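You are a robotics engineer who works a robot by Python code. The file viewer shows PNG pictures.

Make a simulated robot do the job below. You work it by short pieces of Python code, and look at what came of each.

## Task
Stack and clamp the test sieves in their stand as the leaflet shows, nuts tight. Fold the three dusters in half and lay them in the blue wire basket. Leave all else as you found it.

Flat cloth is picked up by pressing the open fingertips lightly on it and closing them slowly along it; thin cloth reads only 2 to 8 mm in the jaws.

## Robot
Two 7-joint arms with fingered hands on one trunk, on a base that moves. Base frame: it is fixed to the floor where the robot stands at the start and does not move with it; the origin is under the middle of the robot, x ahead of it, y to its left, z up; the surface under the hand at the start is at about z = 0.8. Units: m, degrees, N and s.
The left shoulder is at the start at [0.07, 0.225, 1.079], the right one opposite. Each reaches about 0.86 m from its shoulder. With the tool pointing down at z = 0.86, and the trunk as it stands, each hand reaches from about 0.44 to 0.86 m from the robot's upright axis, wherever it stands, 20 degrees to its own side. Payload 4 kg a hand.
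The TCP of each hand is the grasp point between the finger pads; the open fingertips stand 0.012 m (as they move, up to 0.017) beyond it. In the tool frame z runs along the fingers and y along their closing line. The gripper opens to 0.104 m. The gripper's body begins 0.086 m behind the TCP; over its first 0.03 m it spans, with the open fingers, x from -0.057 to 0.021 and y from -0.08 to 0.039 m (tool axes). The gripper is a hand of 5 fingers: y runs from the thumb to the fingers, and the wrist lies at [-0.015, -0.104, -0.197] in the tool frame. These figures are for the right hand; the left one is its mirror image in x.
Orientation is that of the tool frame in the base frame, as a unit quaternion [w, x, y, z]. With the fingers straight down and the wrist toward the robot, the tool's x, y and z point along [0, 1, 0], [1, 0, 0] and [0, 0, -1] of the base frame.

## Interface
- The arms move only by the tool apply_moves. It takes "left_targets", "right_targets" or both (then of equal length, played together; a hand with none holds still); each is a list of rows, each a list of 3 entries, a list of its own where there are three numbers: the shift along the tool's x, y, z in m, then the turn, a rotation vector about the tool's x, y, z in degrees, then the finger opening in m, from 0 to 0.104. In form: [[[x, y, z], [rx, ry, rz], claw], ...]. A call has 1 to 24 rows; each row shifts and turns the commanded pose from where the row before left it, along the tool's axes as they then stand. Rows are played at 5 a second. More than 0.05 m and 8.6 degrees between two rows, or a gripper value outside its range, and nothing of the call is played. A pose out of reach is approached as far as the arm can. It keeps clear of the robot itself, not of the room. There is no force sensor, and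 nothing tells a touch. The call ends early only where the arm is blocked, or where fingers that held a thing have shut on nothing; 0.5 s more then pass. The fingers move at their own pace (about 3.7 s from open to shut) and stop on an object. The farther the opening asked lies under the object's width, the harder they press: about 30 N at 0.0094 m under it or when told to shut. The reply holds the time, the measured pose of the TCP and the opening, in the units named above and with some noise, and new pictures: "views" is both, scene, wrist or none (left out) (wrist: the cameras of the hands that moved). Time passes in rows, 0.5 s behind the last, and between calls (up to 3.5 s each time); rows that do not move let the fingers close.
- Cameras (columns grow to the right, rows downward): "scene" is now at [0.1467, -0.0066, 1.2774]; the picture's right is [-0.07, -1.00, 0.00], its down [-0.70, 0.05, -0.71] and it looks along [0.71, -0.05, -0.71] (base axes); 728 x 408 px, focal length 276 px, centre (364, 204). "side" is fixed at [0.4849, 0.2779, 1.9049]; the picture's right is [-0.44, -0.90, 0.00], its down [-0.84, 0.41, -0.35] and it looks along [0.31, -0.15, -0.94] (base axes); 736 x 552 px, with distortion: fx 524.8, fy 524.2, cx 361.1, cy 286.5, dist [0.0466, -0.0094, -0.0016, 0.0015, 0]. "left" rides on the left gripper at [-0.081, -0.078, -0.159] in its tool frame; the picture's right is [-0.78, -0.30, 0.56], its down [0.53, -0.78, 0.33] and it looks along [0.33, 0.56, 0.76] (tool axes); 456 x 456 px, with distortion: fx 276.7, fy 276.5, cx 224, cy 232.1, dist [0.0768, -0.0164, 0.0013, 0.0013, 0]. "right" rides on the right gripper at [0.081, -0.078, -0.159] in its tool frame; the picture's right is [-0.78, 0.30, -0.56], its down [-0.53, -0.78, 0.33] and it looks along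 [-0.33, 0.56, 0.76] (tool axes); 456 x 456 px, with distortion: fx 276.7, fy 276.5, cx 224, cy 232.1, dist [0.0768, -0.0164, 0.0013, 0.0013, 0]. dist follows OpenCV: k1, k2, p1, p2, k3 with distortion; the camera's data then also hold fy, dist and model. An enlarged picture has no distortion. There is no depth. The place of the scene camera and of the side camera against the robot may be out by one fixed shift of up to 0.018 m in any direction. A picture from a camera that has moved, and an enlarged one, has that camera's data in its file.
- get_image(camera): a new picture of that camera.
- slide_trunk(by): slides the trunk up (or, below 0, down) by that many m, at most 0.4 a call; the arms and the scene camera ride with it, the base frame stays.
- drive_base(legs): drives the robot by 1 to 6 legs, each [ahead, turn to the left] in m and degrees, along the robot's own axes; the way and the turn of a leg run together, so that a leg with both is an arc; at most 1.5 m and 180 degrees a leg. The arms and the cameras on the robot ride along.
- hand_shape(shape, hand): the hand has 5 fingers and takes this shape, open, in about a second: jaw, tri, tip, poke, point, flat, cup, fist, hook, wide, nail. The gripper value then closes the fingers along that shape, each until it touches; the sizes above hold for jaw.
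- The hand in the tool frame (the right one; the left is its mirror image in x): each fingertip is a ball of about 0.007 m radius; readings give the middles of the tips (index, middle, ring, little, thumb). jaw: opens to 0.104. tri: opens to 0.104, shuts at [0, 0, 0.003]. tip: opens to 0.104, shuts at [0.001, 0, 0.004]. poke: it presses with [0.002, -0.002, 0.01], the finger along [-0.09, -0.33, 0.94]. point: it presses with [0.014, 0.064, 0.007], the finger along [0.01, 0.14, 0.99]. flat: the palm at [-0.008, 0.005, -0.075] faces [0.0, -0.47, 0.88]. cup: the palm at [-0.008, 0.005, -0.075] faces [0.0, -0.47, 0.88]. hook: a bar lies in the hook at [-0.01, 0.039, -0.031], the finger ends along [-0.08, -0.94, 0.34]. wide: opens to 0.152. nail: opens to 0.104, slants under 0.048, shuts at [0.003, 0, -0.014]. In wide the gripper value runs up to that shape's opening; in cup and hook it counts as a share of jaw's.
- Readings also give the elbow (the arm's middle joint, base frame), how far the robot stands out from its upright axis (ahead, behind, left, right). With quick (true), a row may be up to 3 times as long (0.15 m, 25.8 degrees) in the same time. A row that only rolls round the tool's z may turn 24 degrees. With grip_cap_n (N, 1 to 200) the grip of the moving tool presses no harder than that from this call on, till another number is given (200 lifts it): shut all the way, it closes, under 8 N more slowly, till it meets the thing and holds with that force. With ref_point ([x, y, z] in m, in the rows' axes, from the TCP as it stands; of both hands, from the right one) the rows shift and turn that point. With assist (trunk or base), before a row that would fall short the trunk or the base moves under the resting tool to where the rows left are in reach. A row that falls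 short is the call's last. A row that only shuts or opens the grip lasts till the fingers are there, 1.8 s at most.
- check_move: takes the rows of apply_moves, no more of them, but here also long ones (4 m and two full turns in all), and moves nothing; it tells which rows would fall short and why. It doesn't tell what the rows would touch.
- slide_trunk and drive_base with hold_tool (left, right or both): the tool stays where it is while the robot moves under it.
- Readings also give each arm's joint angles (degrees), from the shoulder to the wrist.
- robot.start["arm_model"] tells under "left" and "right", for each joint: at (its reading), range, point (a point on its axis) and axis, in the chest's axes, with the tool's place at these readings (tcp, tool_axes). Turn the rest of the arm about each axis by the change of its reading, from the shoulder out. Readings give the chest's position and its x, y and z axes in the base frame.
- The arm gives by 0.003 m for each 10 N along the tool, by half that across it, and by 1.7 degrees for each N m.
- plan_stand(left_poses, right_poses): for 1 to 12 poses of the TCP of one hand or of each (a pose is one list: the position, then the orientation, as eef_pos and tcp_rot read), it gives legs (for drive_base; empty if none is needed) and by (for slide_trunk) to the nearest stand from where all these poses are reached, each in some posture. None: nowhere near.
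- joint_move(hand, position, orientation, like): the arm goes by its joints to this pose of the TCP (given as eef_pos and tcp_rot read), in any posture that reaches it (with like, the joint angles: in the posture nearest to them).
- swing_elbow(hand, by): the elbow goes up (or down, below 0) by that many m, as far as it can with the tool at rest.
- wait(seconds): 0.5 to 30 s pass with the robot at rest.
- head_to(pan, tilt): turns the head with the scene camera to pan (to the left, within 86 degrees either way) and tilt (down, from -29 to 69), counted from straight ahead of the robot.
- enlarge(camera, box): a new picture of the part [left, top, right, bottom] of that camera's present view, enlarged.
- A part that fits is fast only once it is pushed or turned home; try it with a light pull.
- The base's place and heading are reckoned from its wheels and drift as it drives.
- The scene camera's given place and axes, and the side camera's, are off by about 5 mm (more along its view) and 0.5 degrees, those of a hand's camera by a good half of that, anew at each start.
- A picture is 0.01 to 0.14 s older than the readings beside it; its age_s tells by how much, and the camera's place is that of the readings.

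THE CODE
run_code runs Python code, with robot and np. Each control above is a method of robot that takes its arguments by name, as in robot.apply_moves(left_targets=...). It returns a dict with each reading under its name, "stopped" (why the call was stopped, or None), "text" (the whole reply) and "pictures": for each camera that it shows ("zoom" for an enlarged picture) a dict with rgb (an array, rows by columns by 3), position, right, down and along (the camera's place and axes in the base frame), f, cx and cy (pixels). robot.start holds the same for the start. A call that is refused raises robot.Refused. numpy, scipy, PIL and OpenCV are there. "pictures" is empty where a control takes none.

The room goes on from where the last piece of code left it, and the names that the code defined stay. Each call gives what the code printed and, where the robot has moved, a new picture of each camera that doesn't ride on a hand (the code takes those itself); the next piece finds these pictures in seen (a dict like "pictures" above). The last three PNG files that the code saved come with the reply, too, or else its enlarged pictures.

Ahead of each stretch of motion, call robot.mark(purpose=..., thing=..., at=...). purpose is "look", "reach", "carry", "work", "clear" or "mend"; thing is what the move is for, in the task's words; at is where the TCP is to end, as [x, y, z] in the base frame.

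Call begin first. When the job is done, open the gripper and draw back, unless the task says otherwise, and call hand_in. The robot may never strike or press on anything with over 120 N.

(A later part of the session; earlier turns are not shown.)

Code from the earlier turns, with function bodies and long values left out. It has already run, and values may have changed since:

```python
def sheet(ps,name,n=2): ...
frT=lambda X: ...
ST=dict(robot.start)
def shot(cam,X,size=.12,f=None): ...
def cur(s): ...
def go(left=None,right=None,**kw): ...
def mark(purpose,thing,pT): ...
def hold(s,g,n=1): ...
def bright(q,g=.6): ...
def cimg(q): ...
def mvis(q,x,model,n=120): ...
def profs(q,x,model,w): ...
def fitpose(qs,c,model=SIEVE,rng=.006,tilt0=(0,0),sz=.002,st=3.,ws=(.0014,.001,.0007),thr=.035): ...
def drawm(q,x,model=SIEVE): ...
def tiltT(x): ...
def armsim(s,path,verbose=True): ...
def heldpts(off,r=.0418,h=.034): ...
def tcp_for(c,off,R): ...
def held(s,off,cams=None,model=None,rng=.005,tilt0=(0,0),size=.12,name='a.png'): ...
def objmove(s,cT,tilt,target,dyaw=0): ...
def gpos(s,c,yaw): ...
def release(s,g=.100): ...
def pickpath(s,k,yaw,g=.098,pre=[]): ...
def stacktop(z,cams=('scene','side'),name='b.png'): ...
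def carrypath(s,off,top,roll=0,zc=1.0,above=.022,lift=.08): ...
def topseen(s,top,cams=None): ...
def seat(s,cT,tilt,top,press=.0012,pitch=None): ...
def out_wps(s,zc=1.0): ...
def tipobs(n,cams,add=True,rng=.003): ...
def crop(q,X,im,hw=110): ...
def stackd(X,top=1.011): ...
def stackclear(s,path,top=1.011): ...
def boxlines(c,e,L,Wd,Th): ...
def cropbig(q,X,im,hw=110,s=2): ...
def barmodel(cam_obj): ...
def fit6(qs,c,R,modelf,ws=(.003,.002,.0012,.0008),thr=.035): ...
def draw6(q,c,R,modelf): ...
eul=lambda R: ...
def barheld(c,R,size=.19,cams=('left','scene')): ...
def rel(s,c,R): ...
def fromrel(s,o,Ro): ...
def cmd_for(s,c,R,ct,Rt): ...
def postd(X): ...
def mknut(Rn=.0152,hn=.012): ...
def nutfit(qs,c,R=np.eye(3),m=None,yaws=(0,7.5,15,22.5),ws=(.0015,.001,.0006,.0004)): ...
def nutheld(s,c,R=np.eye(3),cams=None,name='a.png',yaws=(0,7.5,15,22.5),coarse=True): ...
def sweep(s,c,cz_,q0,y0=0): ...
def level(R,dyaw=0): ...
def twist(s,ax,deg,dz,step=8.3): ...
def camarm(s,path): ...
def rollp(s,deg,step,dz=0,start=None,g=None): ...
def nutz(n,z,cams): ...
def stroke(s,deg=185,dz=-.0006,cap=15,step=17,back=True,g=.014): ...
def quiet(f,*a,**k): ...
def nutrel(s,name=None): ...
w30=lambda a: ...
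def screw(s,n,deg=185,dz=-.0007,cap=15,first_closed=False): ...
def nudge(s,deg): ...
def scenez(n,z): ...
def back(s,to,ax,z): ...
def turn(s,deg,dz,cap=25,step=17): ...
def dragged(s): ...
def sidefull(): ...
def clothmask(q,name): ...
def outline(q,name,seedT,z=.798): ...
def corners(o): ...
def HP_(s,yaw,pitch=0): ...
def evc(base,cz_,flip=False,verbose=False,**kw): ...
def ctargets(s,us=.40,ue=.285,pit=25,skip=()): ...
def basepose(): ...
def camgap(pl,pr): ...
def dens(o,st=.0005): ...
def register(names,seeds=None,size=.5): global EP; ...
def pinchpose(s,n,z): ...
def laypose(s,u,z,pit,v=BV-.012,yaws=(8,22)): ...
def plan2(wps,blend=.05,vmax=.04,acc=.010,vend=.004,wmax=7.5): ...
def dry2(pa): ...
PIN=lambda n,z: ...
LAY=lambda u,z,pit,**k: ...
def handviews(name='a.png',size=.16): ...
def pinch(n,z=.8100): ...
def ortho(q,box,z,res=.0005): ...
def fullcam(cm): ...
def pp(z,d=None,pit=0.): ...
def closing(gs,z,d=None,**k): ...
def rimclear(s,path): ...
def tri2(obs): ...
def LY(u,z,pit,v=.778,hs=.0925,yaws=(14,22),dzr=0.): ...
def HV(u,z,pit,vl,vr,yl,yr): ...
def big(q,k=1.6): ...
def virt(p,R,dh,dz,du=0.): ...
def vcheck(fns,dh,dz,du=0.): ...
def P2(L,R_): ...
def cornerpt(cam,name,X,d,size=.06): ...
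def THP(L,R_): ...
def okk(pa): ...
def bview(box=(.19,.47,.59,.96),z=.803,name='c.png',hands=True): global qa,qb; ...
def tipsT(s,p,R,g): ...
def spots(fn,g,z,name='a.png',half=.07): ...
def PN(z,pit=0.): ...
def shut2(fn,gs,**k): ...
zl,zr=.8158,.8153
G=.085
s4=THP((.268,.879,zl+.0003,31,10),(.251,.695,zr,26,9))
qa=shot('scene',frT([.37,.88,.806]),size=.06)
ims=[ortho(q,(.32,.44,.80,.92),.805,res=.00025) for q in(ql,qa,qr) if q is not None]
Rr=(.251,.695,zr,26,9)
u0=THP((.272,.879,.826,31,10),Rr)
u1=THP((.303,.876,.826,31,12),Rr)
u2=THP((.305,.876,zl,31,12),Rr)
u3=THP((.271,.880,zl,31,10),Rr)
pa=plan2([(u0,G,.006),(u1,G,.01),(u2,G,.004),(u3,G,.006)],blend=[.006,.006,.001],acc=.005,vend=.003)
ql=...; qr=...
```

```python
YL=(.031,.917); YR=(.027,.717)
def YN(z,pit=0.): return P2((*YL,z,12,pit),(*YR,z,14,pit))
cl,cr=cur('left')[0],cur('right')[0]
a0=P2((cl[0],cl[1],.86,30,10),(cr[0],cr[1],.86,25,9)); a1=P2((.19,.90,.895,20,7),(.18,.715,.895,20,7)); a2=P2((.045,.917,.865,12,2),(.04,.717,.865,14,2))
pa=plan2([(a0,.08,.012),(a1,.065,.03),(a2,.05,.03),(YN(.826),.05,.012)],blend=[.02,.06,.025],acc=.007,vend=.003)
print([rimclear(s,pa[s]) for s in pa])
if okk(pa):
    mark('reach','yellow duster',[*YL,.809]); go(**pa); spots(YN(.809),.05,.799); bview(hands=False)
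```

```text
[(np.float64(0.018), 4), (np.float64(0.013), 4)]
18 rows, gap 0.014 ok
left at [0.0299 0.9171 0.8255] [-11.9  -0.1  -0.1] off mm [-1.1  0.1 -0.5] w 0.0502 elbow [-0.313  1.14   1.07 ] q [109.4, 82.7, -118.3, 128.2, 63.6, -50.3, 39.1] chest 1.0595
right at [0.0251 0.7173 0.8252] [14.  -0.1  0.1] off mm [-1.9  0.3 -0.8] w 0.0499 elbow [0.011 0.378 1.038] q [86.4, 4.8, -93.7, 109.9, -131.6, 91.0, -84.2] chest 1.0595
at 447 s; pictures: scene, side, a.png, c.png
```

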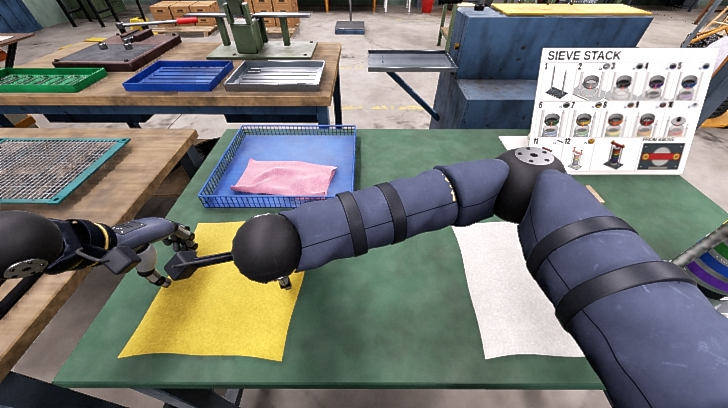

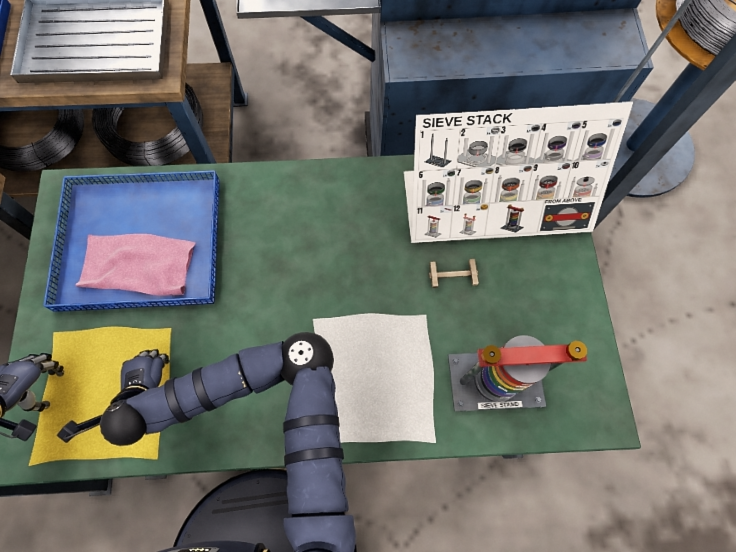

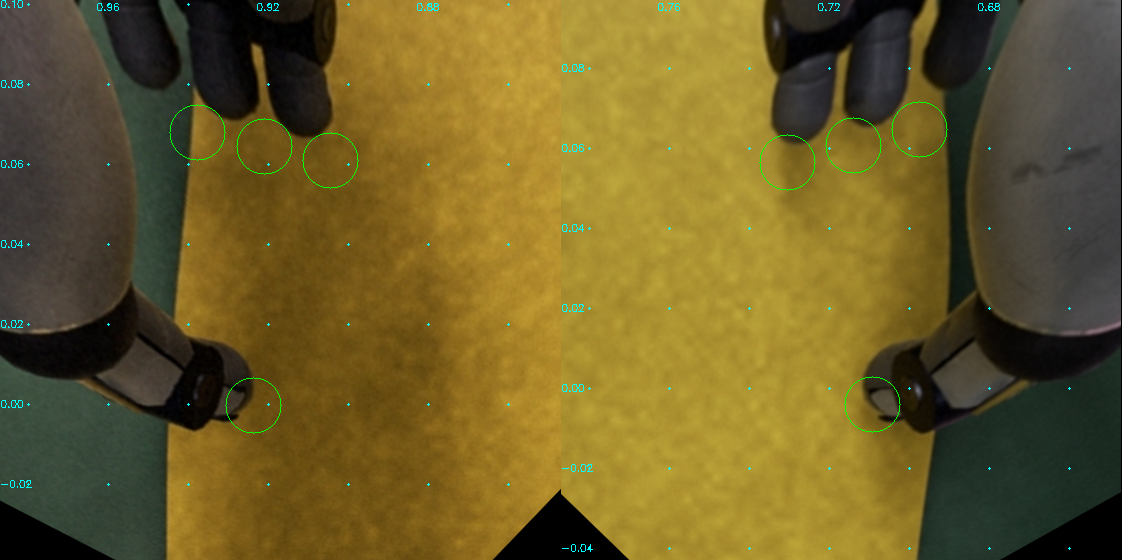

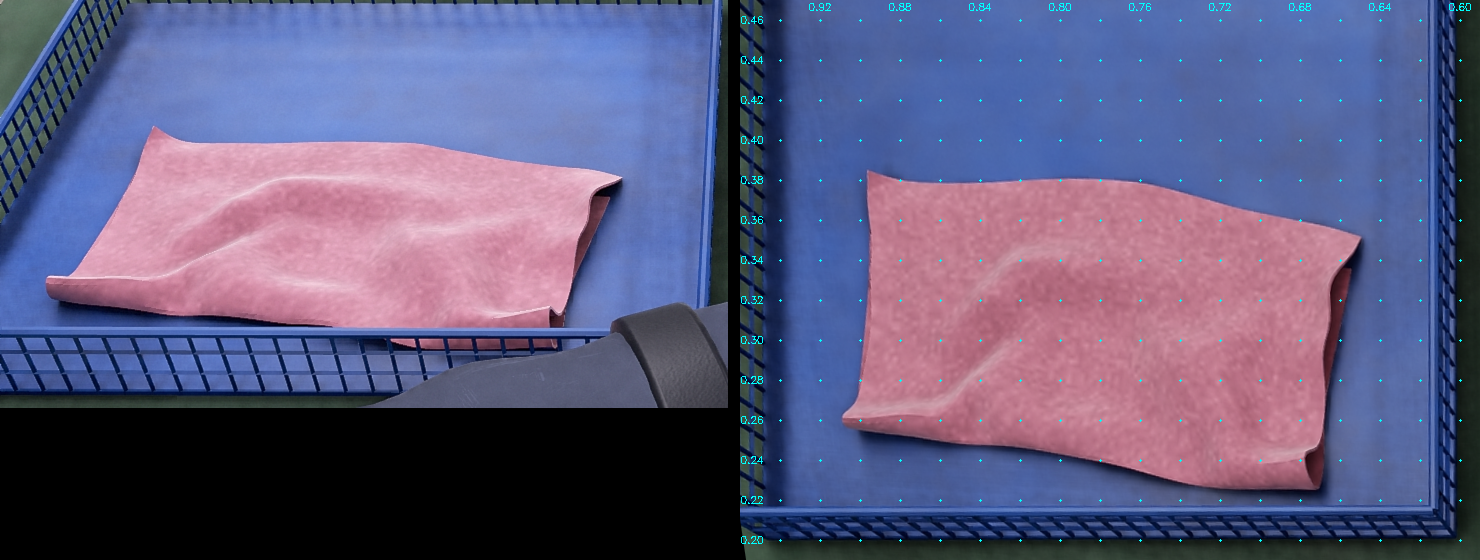

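```python
pa=plan2([(YN(.809),.05,.005)],acc=.005,vend=.002)
gs=[.045,.04,.035,.03,.025,.02,.016,.012,.008,.004,.004]; zs=np.interp(range(len(gs)),[0,3,7],[.809,.809,.8082])
for s in pa: pa[s]+=[(*YN(z)(s),g) for g,z in zip(gs,zs)]
if okk(pa):
    go(**pa,grip_cap_n=10); print(ST['left_fingertips'],ST['right_fingertips']); handviews('b.png',.11)
    qb=shot('side',frT([.02,.82,.8]),size=.36); qa=shot('scene',frT([.02,.82,.8]),size=.36); sheet([ortho(q,(-.14,.17,.66,.98),.799,res=.0006) for q in(qa,qb)],'a.png',2)
```

```text
15 rows, gap 0.017 ok
left at [0.0317 0.915  0.8114] [-12.3  -0.6  -0.1] off mm [ 0.7 -2.   3.2] w 0.0095 elbow [-0.309  1.14   1.069] q [107.0, 82.1, -119.0, 127.7, 60.6, -47.6, 40.5] chest 1.0596
right at [0.028  0.7181 0.8124] [14.2 -0.8  0.2] off mm [1.  1.1 4.2] w 0.0121 elbow [0.01  0.378 1.031] q [85.4, 4.7, -95.4, 109.4, -133.8, 89.7, -83.6] chest 1.0596
[[-0.0062, 0.0084, 0.0027], [0.0115, 0.0174, 0.0027], [0.0271, 0.0099, 0.0], [0.0428, 0.0117, -0.0115], [0.0003, -0.0021, 0.0009]] [[0.0063, 0.0104, 0.0034], [-0.0109, 0.0165, 0.0037], [-0.0266, 0.0066, 0.0003], [-0.043, 0.0103, -0.0127], [0.0013, -0.0052, 0.0005]]
at 455 s; pictures: scene, side, b.png, a.png
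```

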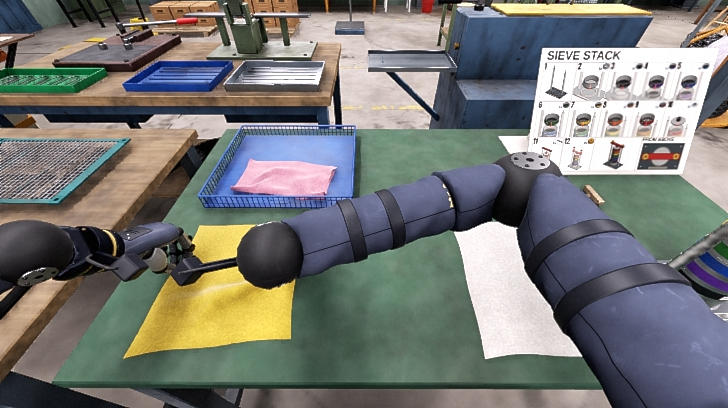

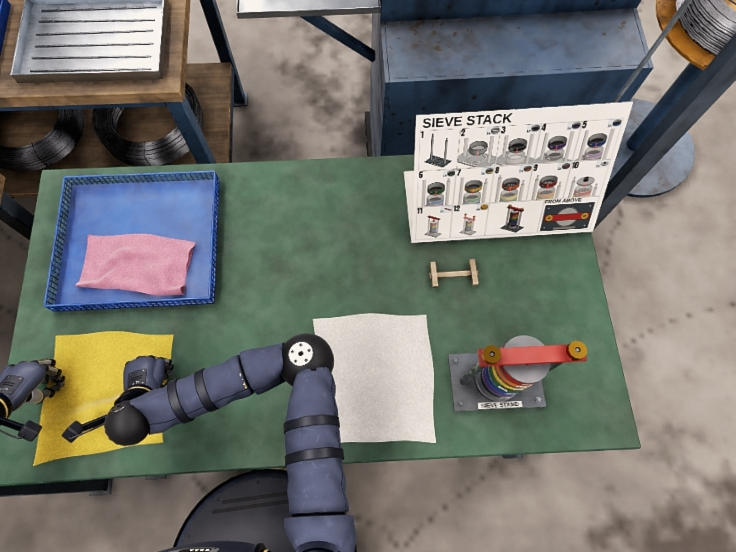

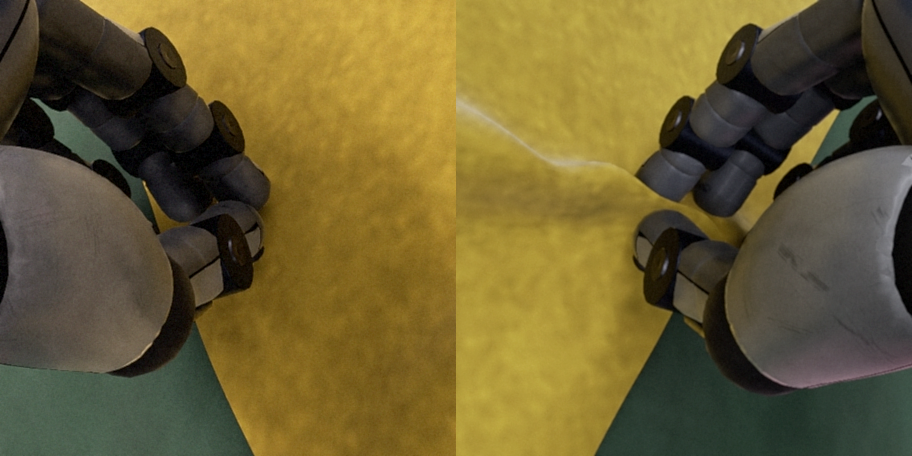

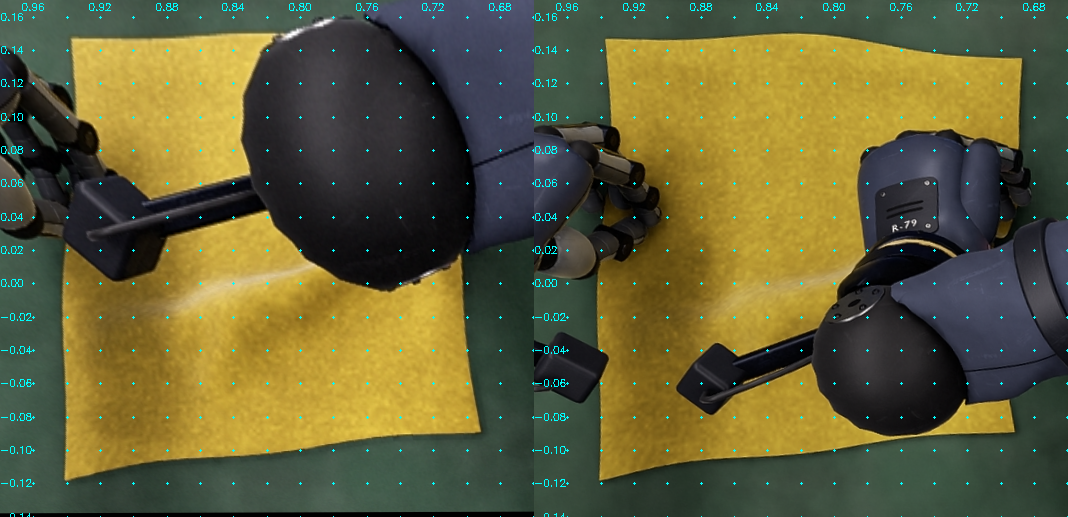

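```python
YL=(.025,.912)
mark('mend','yellow duster',[*YL,.809])
pl=[(*YN(.813)('left'),.004)]
p_old=cur('left')[0]; pl=[(p_old+[0,0,.005],cur('left')[1],.008),(p_old+[0,0,.010],cur('left')[1],.014)]
for i,g in enumerate(np.linspace(.02,.062,8)):
    t=(i+1)/8; pl.append((p_old*(1-t)+np.array([*YL,.8082])*t+[0,0,.011],cur('left')[1],float(g)))
pl+=[(*YN(z)('left'),.062) for z in(.815,.8115,.809)]
pl+=[(*YN(.809)('left'),g) for g in(.058,.054,.05,.046,.042,.038,.034)]
print(camgap(pl,hold('right',.004)))
go(left=pl); print(ST['left_fingertips']); handviews('b.png',.11)
qb=shot('side',frT([.02,.82,.8]),size=.36); qa=shot('scene',frT([.02,.82,.8]),size=.36); sheet([ortho(q,(-.14,.17,.66,.98),.799,res=.0006) for q in(qa,qb)],'a.png',2)
```

```text
0.011577890007440052
left at [0.0256 0.9105 0.812 ] [-12.2  -0.6   0.1] off mm [ 0.6 -1.5  3. ] w 0.0304 elbow [-0.311  1.14   1.067] q [106.3, 82.6, -118.3, 129.3, 59.4, -48.6, 41.9] chest 1.0596
[[-0.006, 0.0217, 0.0037], [0.0112, 0.0257, 0.004], [0.0262, 0.019, -0.0003], [0.0434, 0.0212, -0.0126], [-0.0004, -0.016, 0.0021]]
at 461 s; pictures: scene, side, b.png, a.png
```

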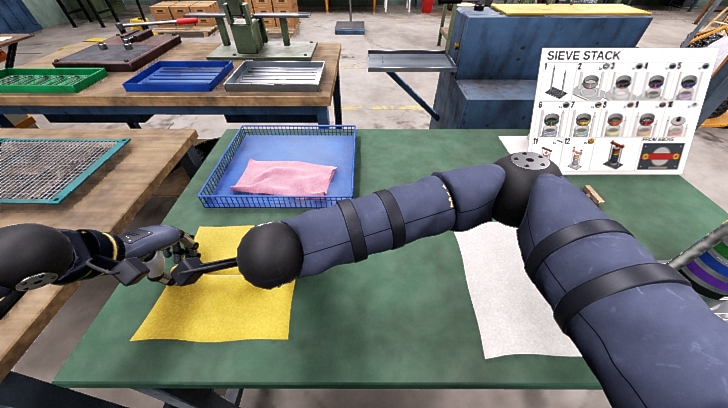

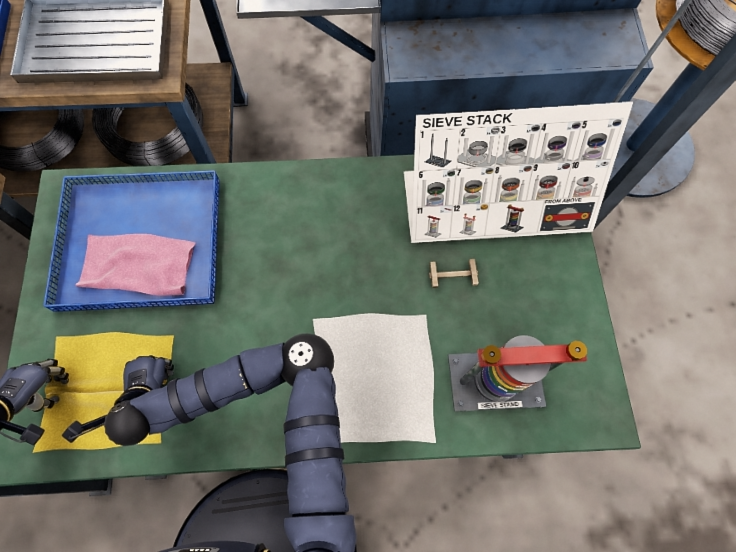

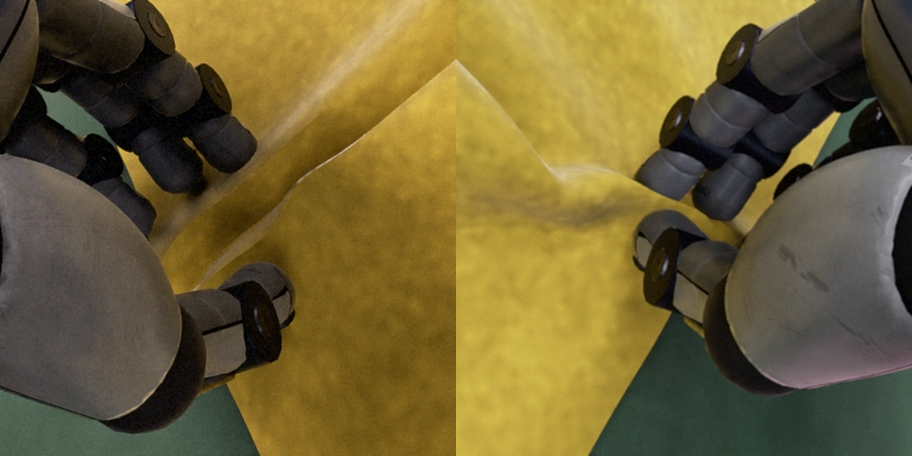

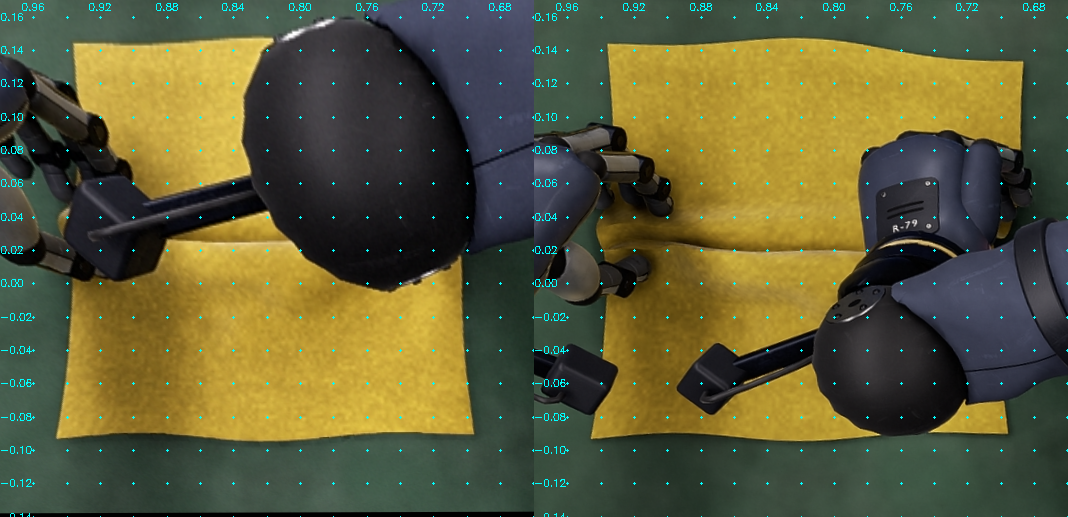

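```python
pl=[]; gs=[.029,.024,.02,.016,.012,.008,.004,.004]
for i,g in enumerate(gs):
    t=min((i+1)/6,1); pl.append((np.array([.025-.006*t,.912+.001*t,.809+.0012*min(t*3,1)]),HP_('left',12,0),g))
go(left=pl); print(ST['left_fingertips']); handviews('b.png',.11)
qb=shot('side',frT([.02,.82,.8]),size=.36); qa=shot('scene',frT([.02,.82,.8]),size=.36); sheet([ortho(q,(-.14,.17,.66,.98),.799,res=.0006) for q in(qa,qb)],'a.png',2)
```

```text
left at [0.0196 0.9121 0.8114] [-12.2  -0.3  -0. ] off mm [ 0.6 -0.9  1.2] w 0.0173 elbow [-0.319  1.141  1.066] q [106.3, 83.7, -118.2, 130.1, 59.6, -48.9, 41.3] chest 1.0596
[[-0.0063, 0.0141, 0.0031], [0.0115, 0.015, 0.0033], [0.0269, 0.0115, -0.0004], [0.0431, 0.0136, -0.0118], [-0.0013, -0.0044, -0.0001]]
at 464 s; pictures: scene, side, b.png, a.png
```

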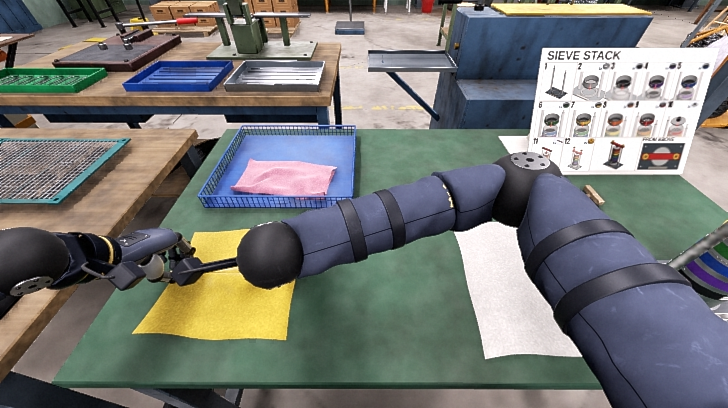

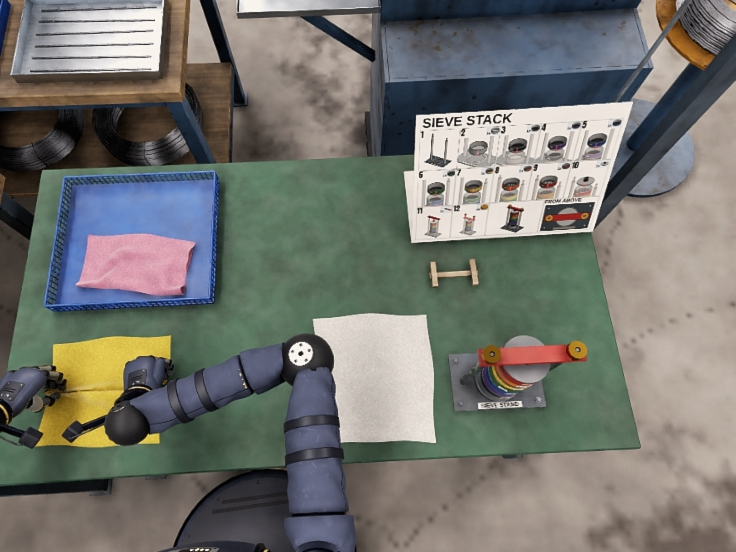

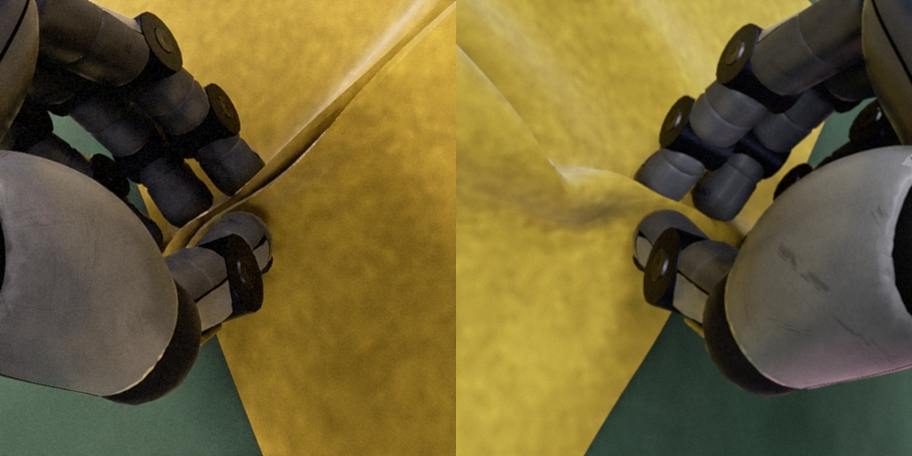

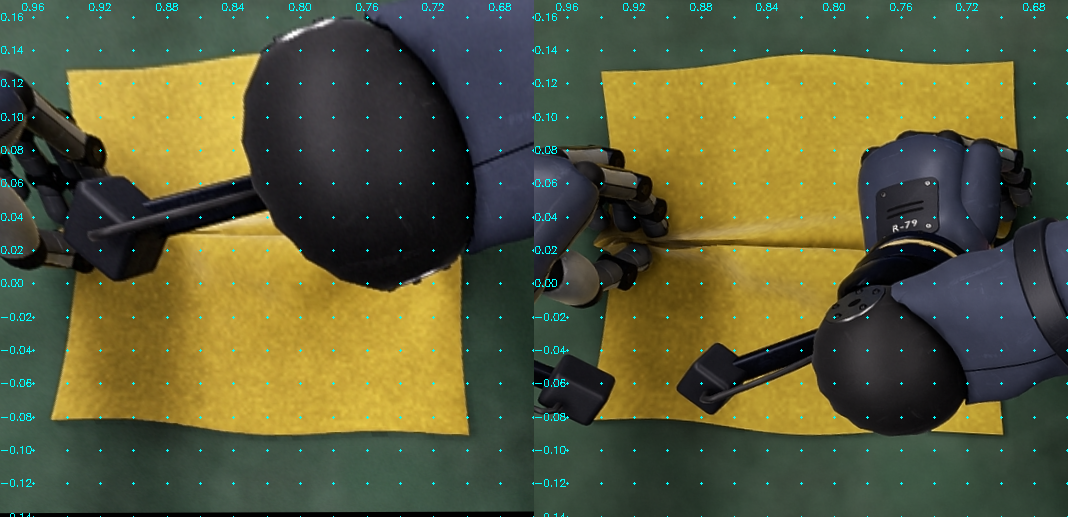

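```python
l1=P2((.019,.913,.83,12,0),(.027,.717,.83,14,0)); l2=P2((.035,.911,.93,12,6),(.038,.715,.93,15,6)); l3=P2((.085,.903,.975,12,11),(.085,.707,.975,16,11))
pa=plan2([(l1,.004,.008),(l2,.004,.022),(l3,.004,.022)],blend=[.008,.04],acc=.005,vend=.004)
if okk(pa):
    mark('work','yellow duster',[.085,.903,.975]); go(**pa)
    X=frT(np.array([.085,.80,.915])); qa=shot('scene',X,size=.2); qb=shot('side',X,size=.3)
    sheet([bright(qa,.85),bright(qb,.85)],'a.png',2); sheet([bright(robot.get_image(camera=s)['pictures'][s],.85) for s in('left','right')],'b.png')
```

```text
13 rows, gap 0.013 ok
left at [0.0842 0.9023 0.974 ] [-12.4 -10.7   2.4] off mm [-0.8 -0.7 -1. ] w 0.0112 elbow [-0.289  1.133  1.103] q [120.8, 76.9, -106.3, 123.9, 75.0, -58.3, 36.4] chest 1.0602
right at [0.0839 0.7066 0.9741] [ 16.3 -10.5  -3. ] off mm [-1.1 -0.4 -0.9] w 0.0056 elbow [0.006 0.358 1.123] q [100.6, 8.1, -83.8, 106.8, -125.4, 93.3, -96.6] chest 1.0602
at 469 s; pictures: scene, side, a.png, b.png
```

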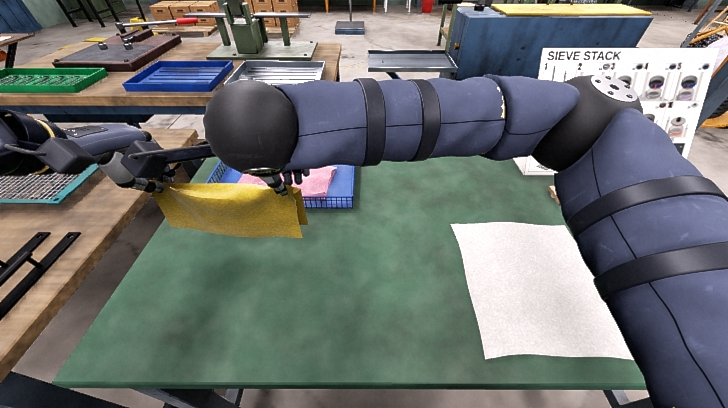

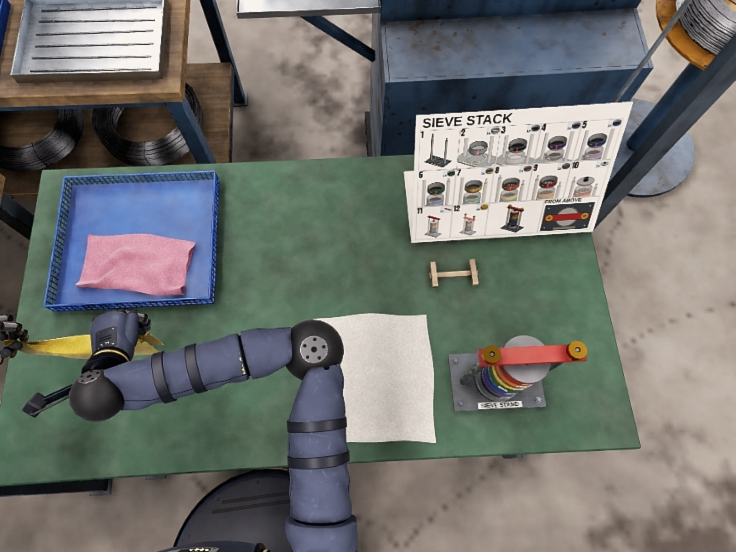

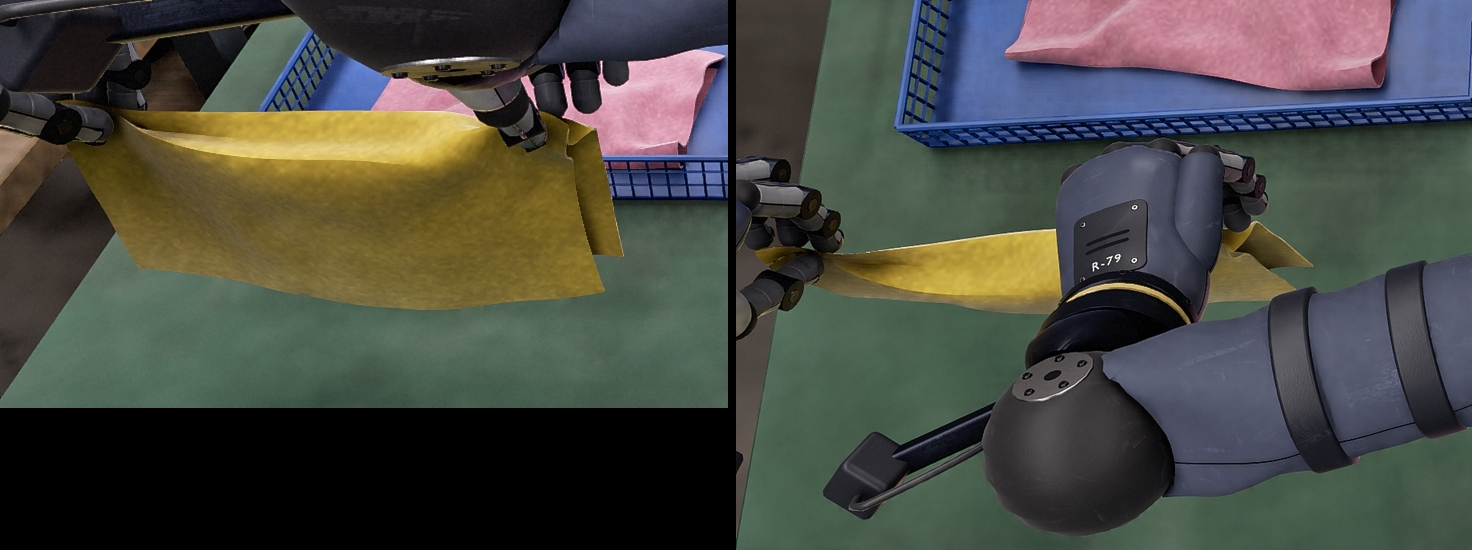

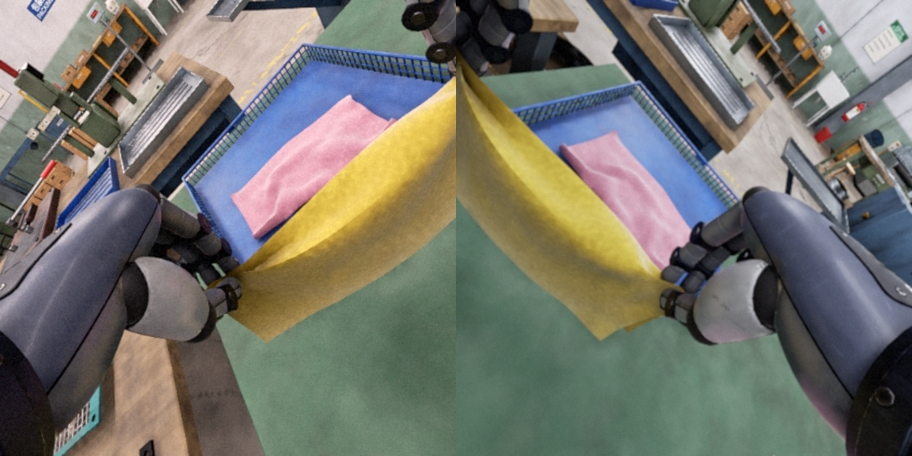

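```python
def LY(u,z,pit,v=.778,hs=.098,yaws=(12,17),dzr=0.):
    return lambda s:(np.array([u,v+(hs if s=='left' else -hs),z+(dzr if s=='right' else 0)]),HP_(s,yaws[0 if s=='left' else 1],pit))
pa=plan2([(LY(.27,.985,22,.785),.004,.04),(LY(.418,.975,29),.004,.03),(LY(.425,.942,29),.004,.014)],blend=[.08,.022],acc=.008)
if okk(pa):
    mark('carry','yellow duster',[.283,.876,.83]); go(**pa)
    pb=plan2([(LY(.372,.905,24),.004,.013),(LY(.315,.862,16),.004,.013),(LY(.283,.831,11),.004,.01)],blend=[.03,.03],acc=.005)
    if okk(pb): go(**pb); bview()
```

```text
15 rows, gap 0.017 ok
left at [0.4238 0.8754 0.9406] [-13.3 -28.1   6.3] off mm [-1.2 -0.6 -1.4] w 0.0112 elbow [-0.062  0.972  1.086] q [95.8, 28.6, -103.2, 48.7, 82.2, -21.4, 14.2] chest 1.06
right at [0.4242 0.68   0.9405] [ 19.2 -27.8  -9.2] off mm [-0.8 -0.  -1.5] w 0.0065 elbow [0.003 0.44  1.065] q [90.9, -6.0, -91.1, 32.7, -137.1, 39.2, -133.4] chest 1.06
17 rows, gap 0.019 ok
left at [0.2822 0.8761 0.83  ] [-12.1 -10.9   2.2] off mm [-0.8  0.1 -1. ] w 0.011 elbow [-0.121  1.049  1.084] q [97.3, 45.2, -111.5, 82.0, 67.7, -32.3, 37.4] chest 1.0599
right at [0.2814 0.6803 0.8301] [ 17.1 -10.7  -3.2] off mm [-1.6  0.3 -0.9] w 0.0065 elbow [0.011 0.359 1.03 ] q [85.0, 8.1, -92.3, 71.0, -136.9, 60.6, -117.3] chest 1.0599
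at 477 s; pictures: scene, side, c.png, b.png
```

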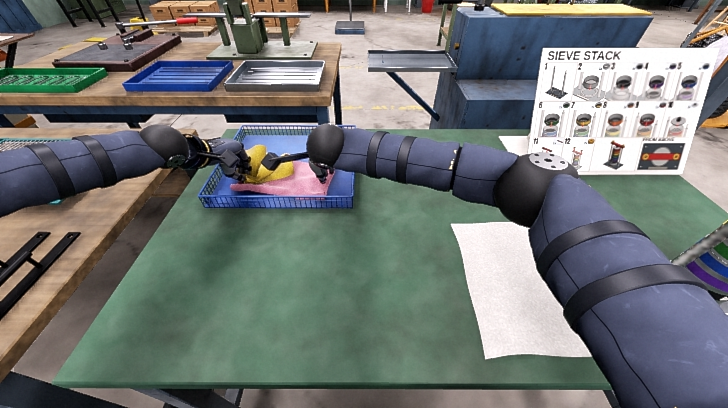

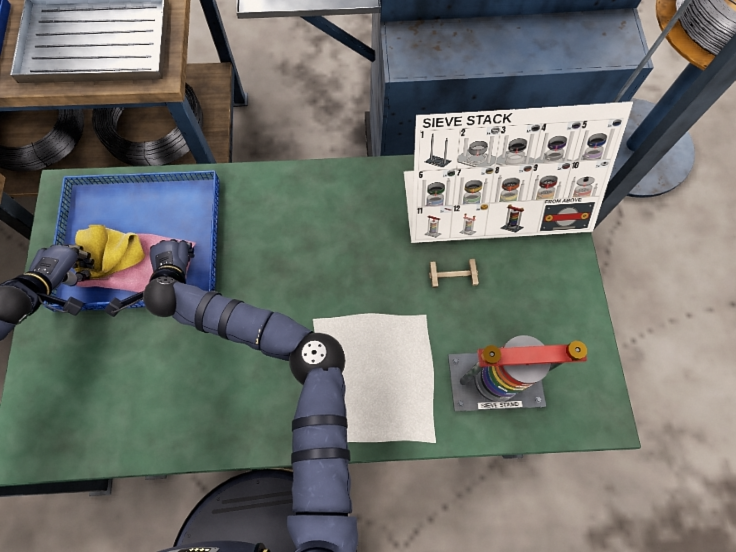

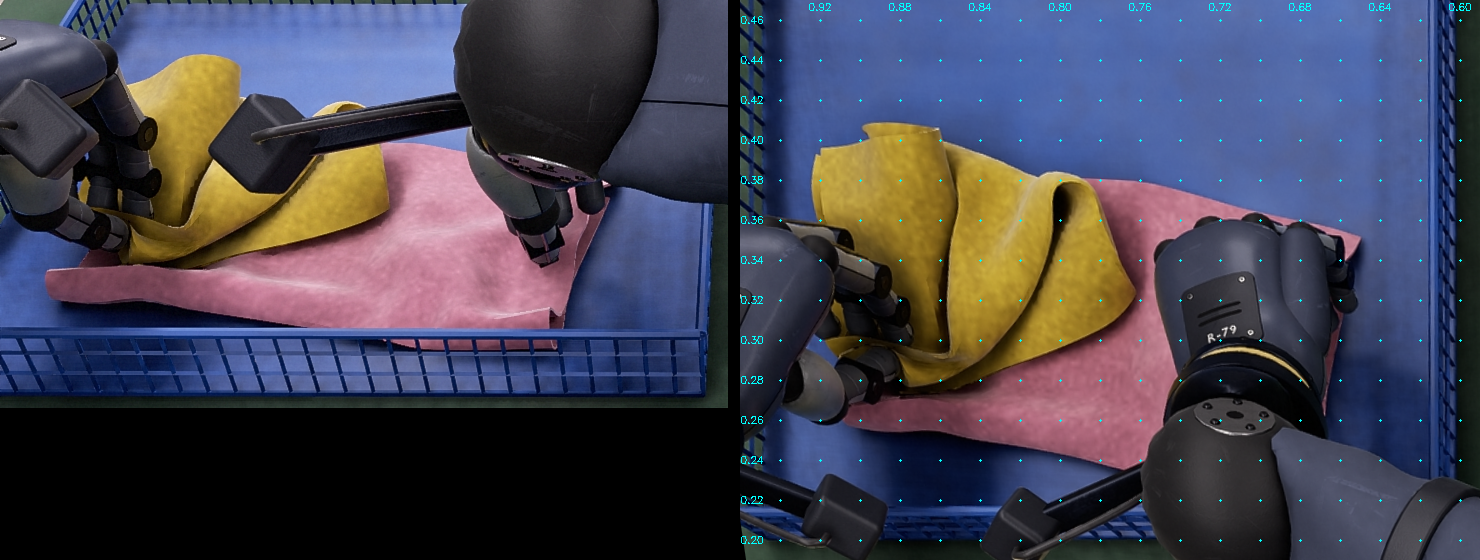

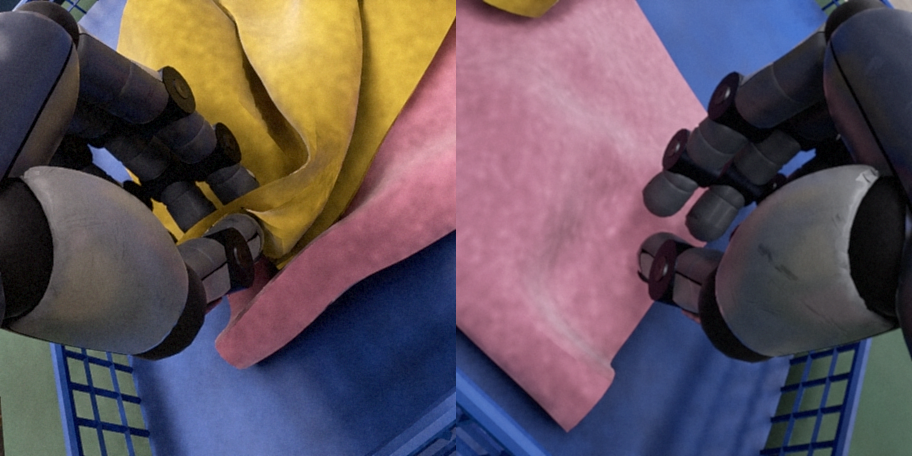

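```python
m1=P2((.30,.868,.88,12,12),(.27,.665,.875,17,10)); m2=P2((.335,.85,1.02,12,22),(.16,.56,.92,16,8)); m3=P2((.31,.84,1.105,12,26),(.10,.50,.92,16,6)); m4=P2((.10,.76,1.105,16,24),(.07,.48,.92,16,6))
pa=plan2([(m1,.004,.012),(m2,.004,.022),(m3,.004,.025),(m4,.004,.03)],blend=[.03,.04,.04],acc=.006)
n=len(pa['right']); pa['right']=[(p,R,float(min(.06,.004+.005*(i+1)))) for i,(p,R,g) in enumerate(pa['right'])]
if okk(pa):
    mark('mend','yellow duster',[.10,.76,1.105]); go(**pa)
    X=frT(np.array([.10,.76,.98])); qa=shot('scene',X,size=.3); qb=shot('side',X,size=.3); qr=shot('right',X,size=.36); ql=shot('left',X,size=.3)
    sheet([bright(qa,.85),bright(qb,.85)],'a.png',2); sheet([big(bright(q,.85),1.4) for q in(ql,qr) if q is not None],'b.png')
```

```text
25 rows, gap 0.02 ok
left at [0.0986 0.76   1.1044] [-17.4 -22.9   6.9] off mm [-1.4  0.  -0.6] w 0.011 elbow [-0.208  1.077  1.197] q [131.5, 53.9, -99.3, 124.0, 71.4, -64.3, 57.4] chest 1.0604
right at [0.0684 0.4802 0.9197] [16.  -6.1 -1.5] off mm [-1.6  0.2 -0.3] w 0.0612 elbow [-0.086  0.129  1.08 ] q [94.7, 52.4, -85.0, 134.8, -123.1, 81.3, -107.8] chest 1.0604
at 485 s; pictures: scene, side, a.png, b.png
```

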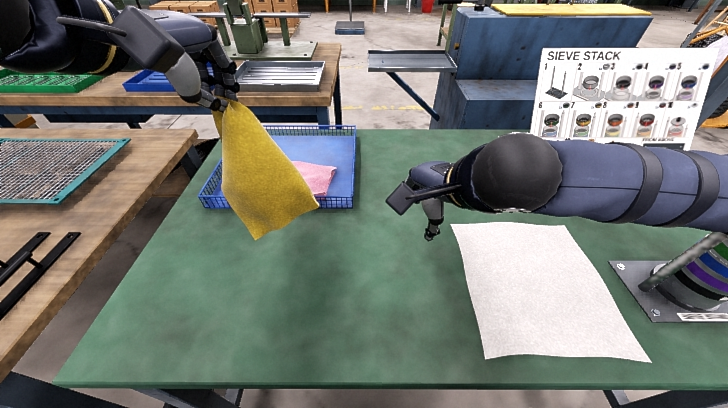

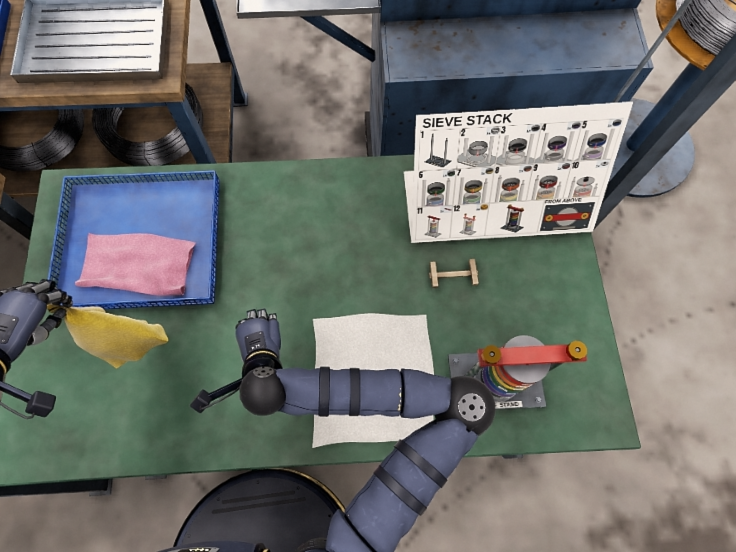

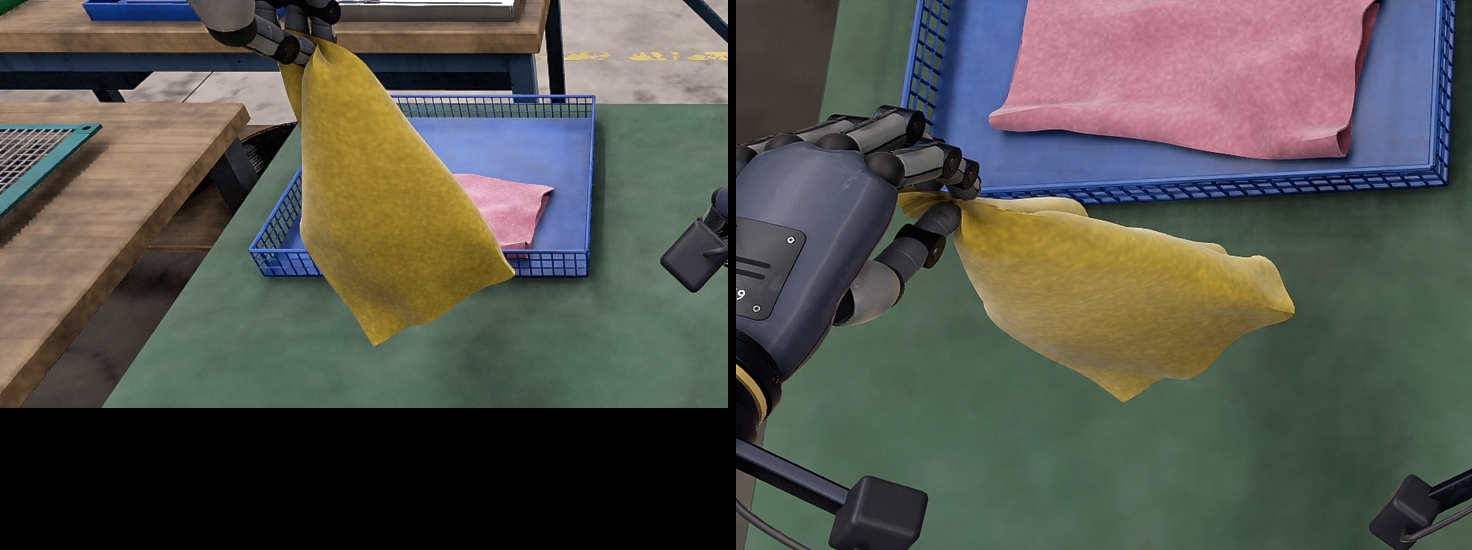

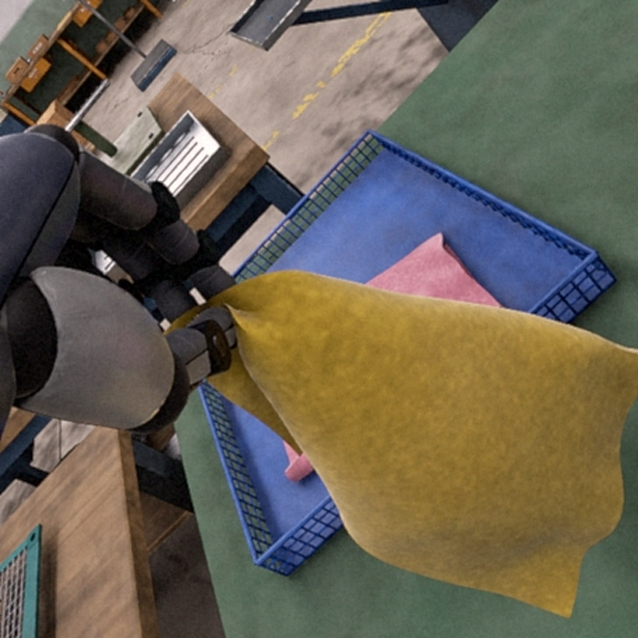

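```python
print('corner',tri2([(qa,(375,345)),(qb,(388,401))]),tri2([(qa,(375,345)),(qb,(388,401)),(ql,(572/1.4,615/1.4))]))
print('end',tri2([(qa,(514,273)),(qb,(557,312))]))
E=tri2([(qa,(514,273)),(qb,(557,312))])[0]
za=shot('scene',frT(E+[0,.02,0]),size=.1); zb=shot('side',frT(E+[0,.02,0]),size=.12)
sheet([bright(za,.9),bright(zb,.9)],'a.png',2); fr=fullcam('right'); fl=fullcam('left'); sheet([big(bright(q,.85),1.5) for q in(fl,fr)],'b.png')
```

```text
corner (array([0.052, 0.768, 0.874]), [0.0002, 0.0002]) (array([0.052, 0.766, 0.876]), [0.0009, 0.0007, 0.0014])
end (array([0.089, 0.655, 0.92 ]), [0.0003, 0.0003])
at 485 s; pictures: a.png, b.png
```

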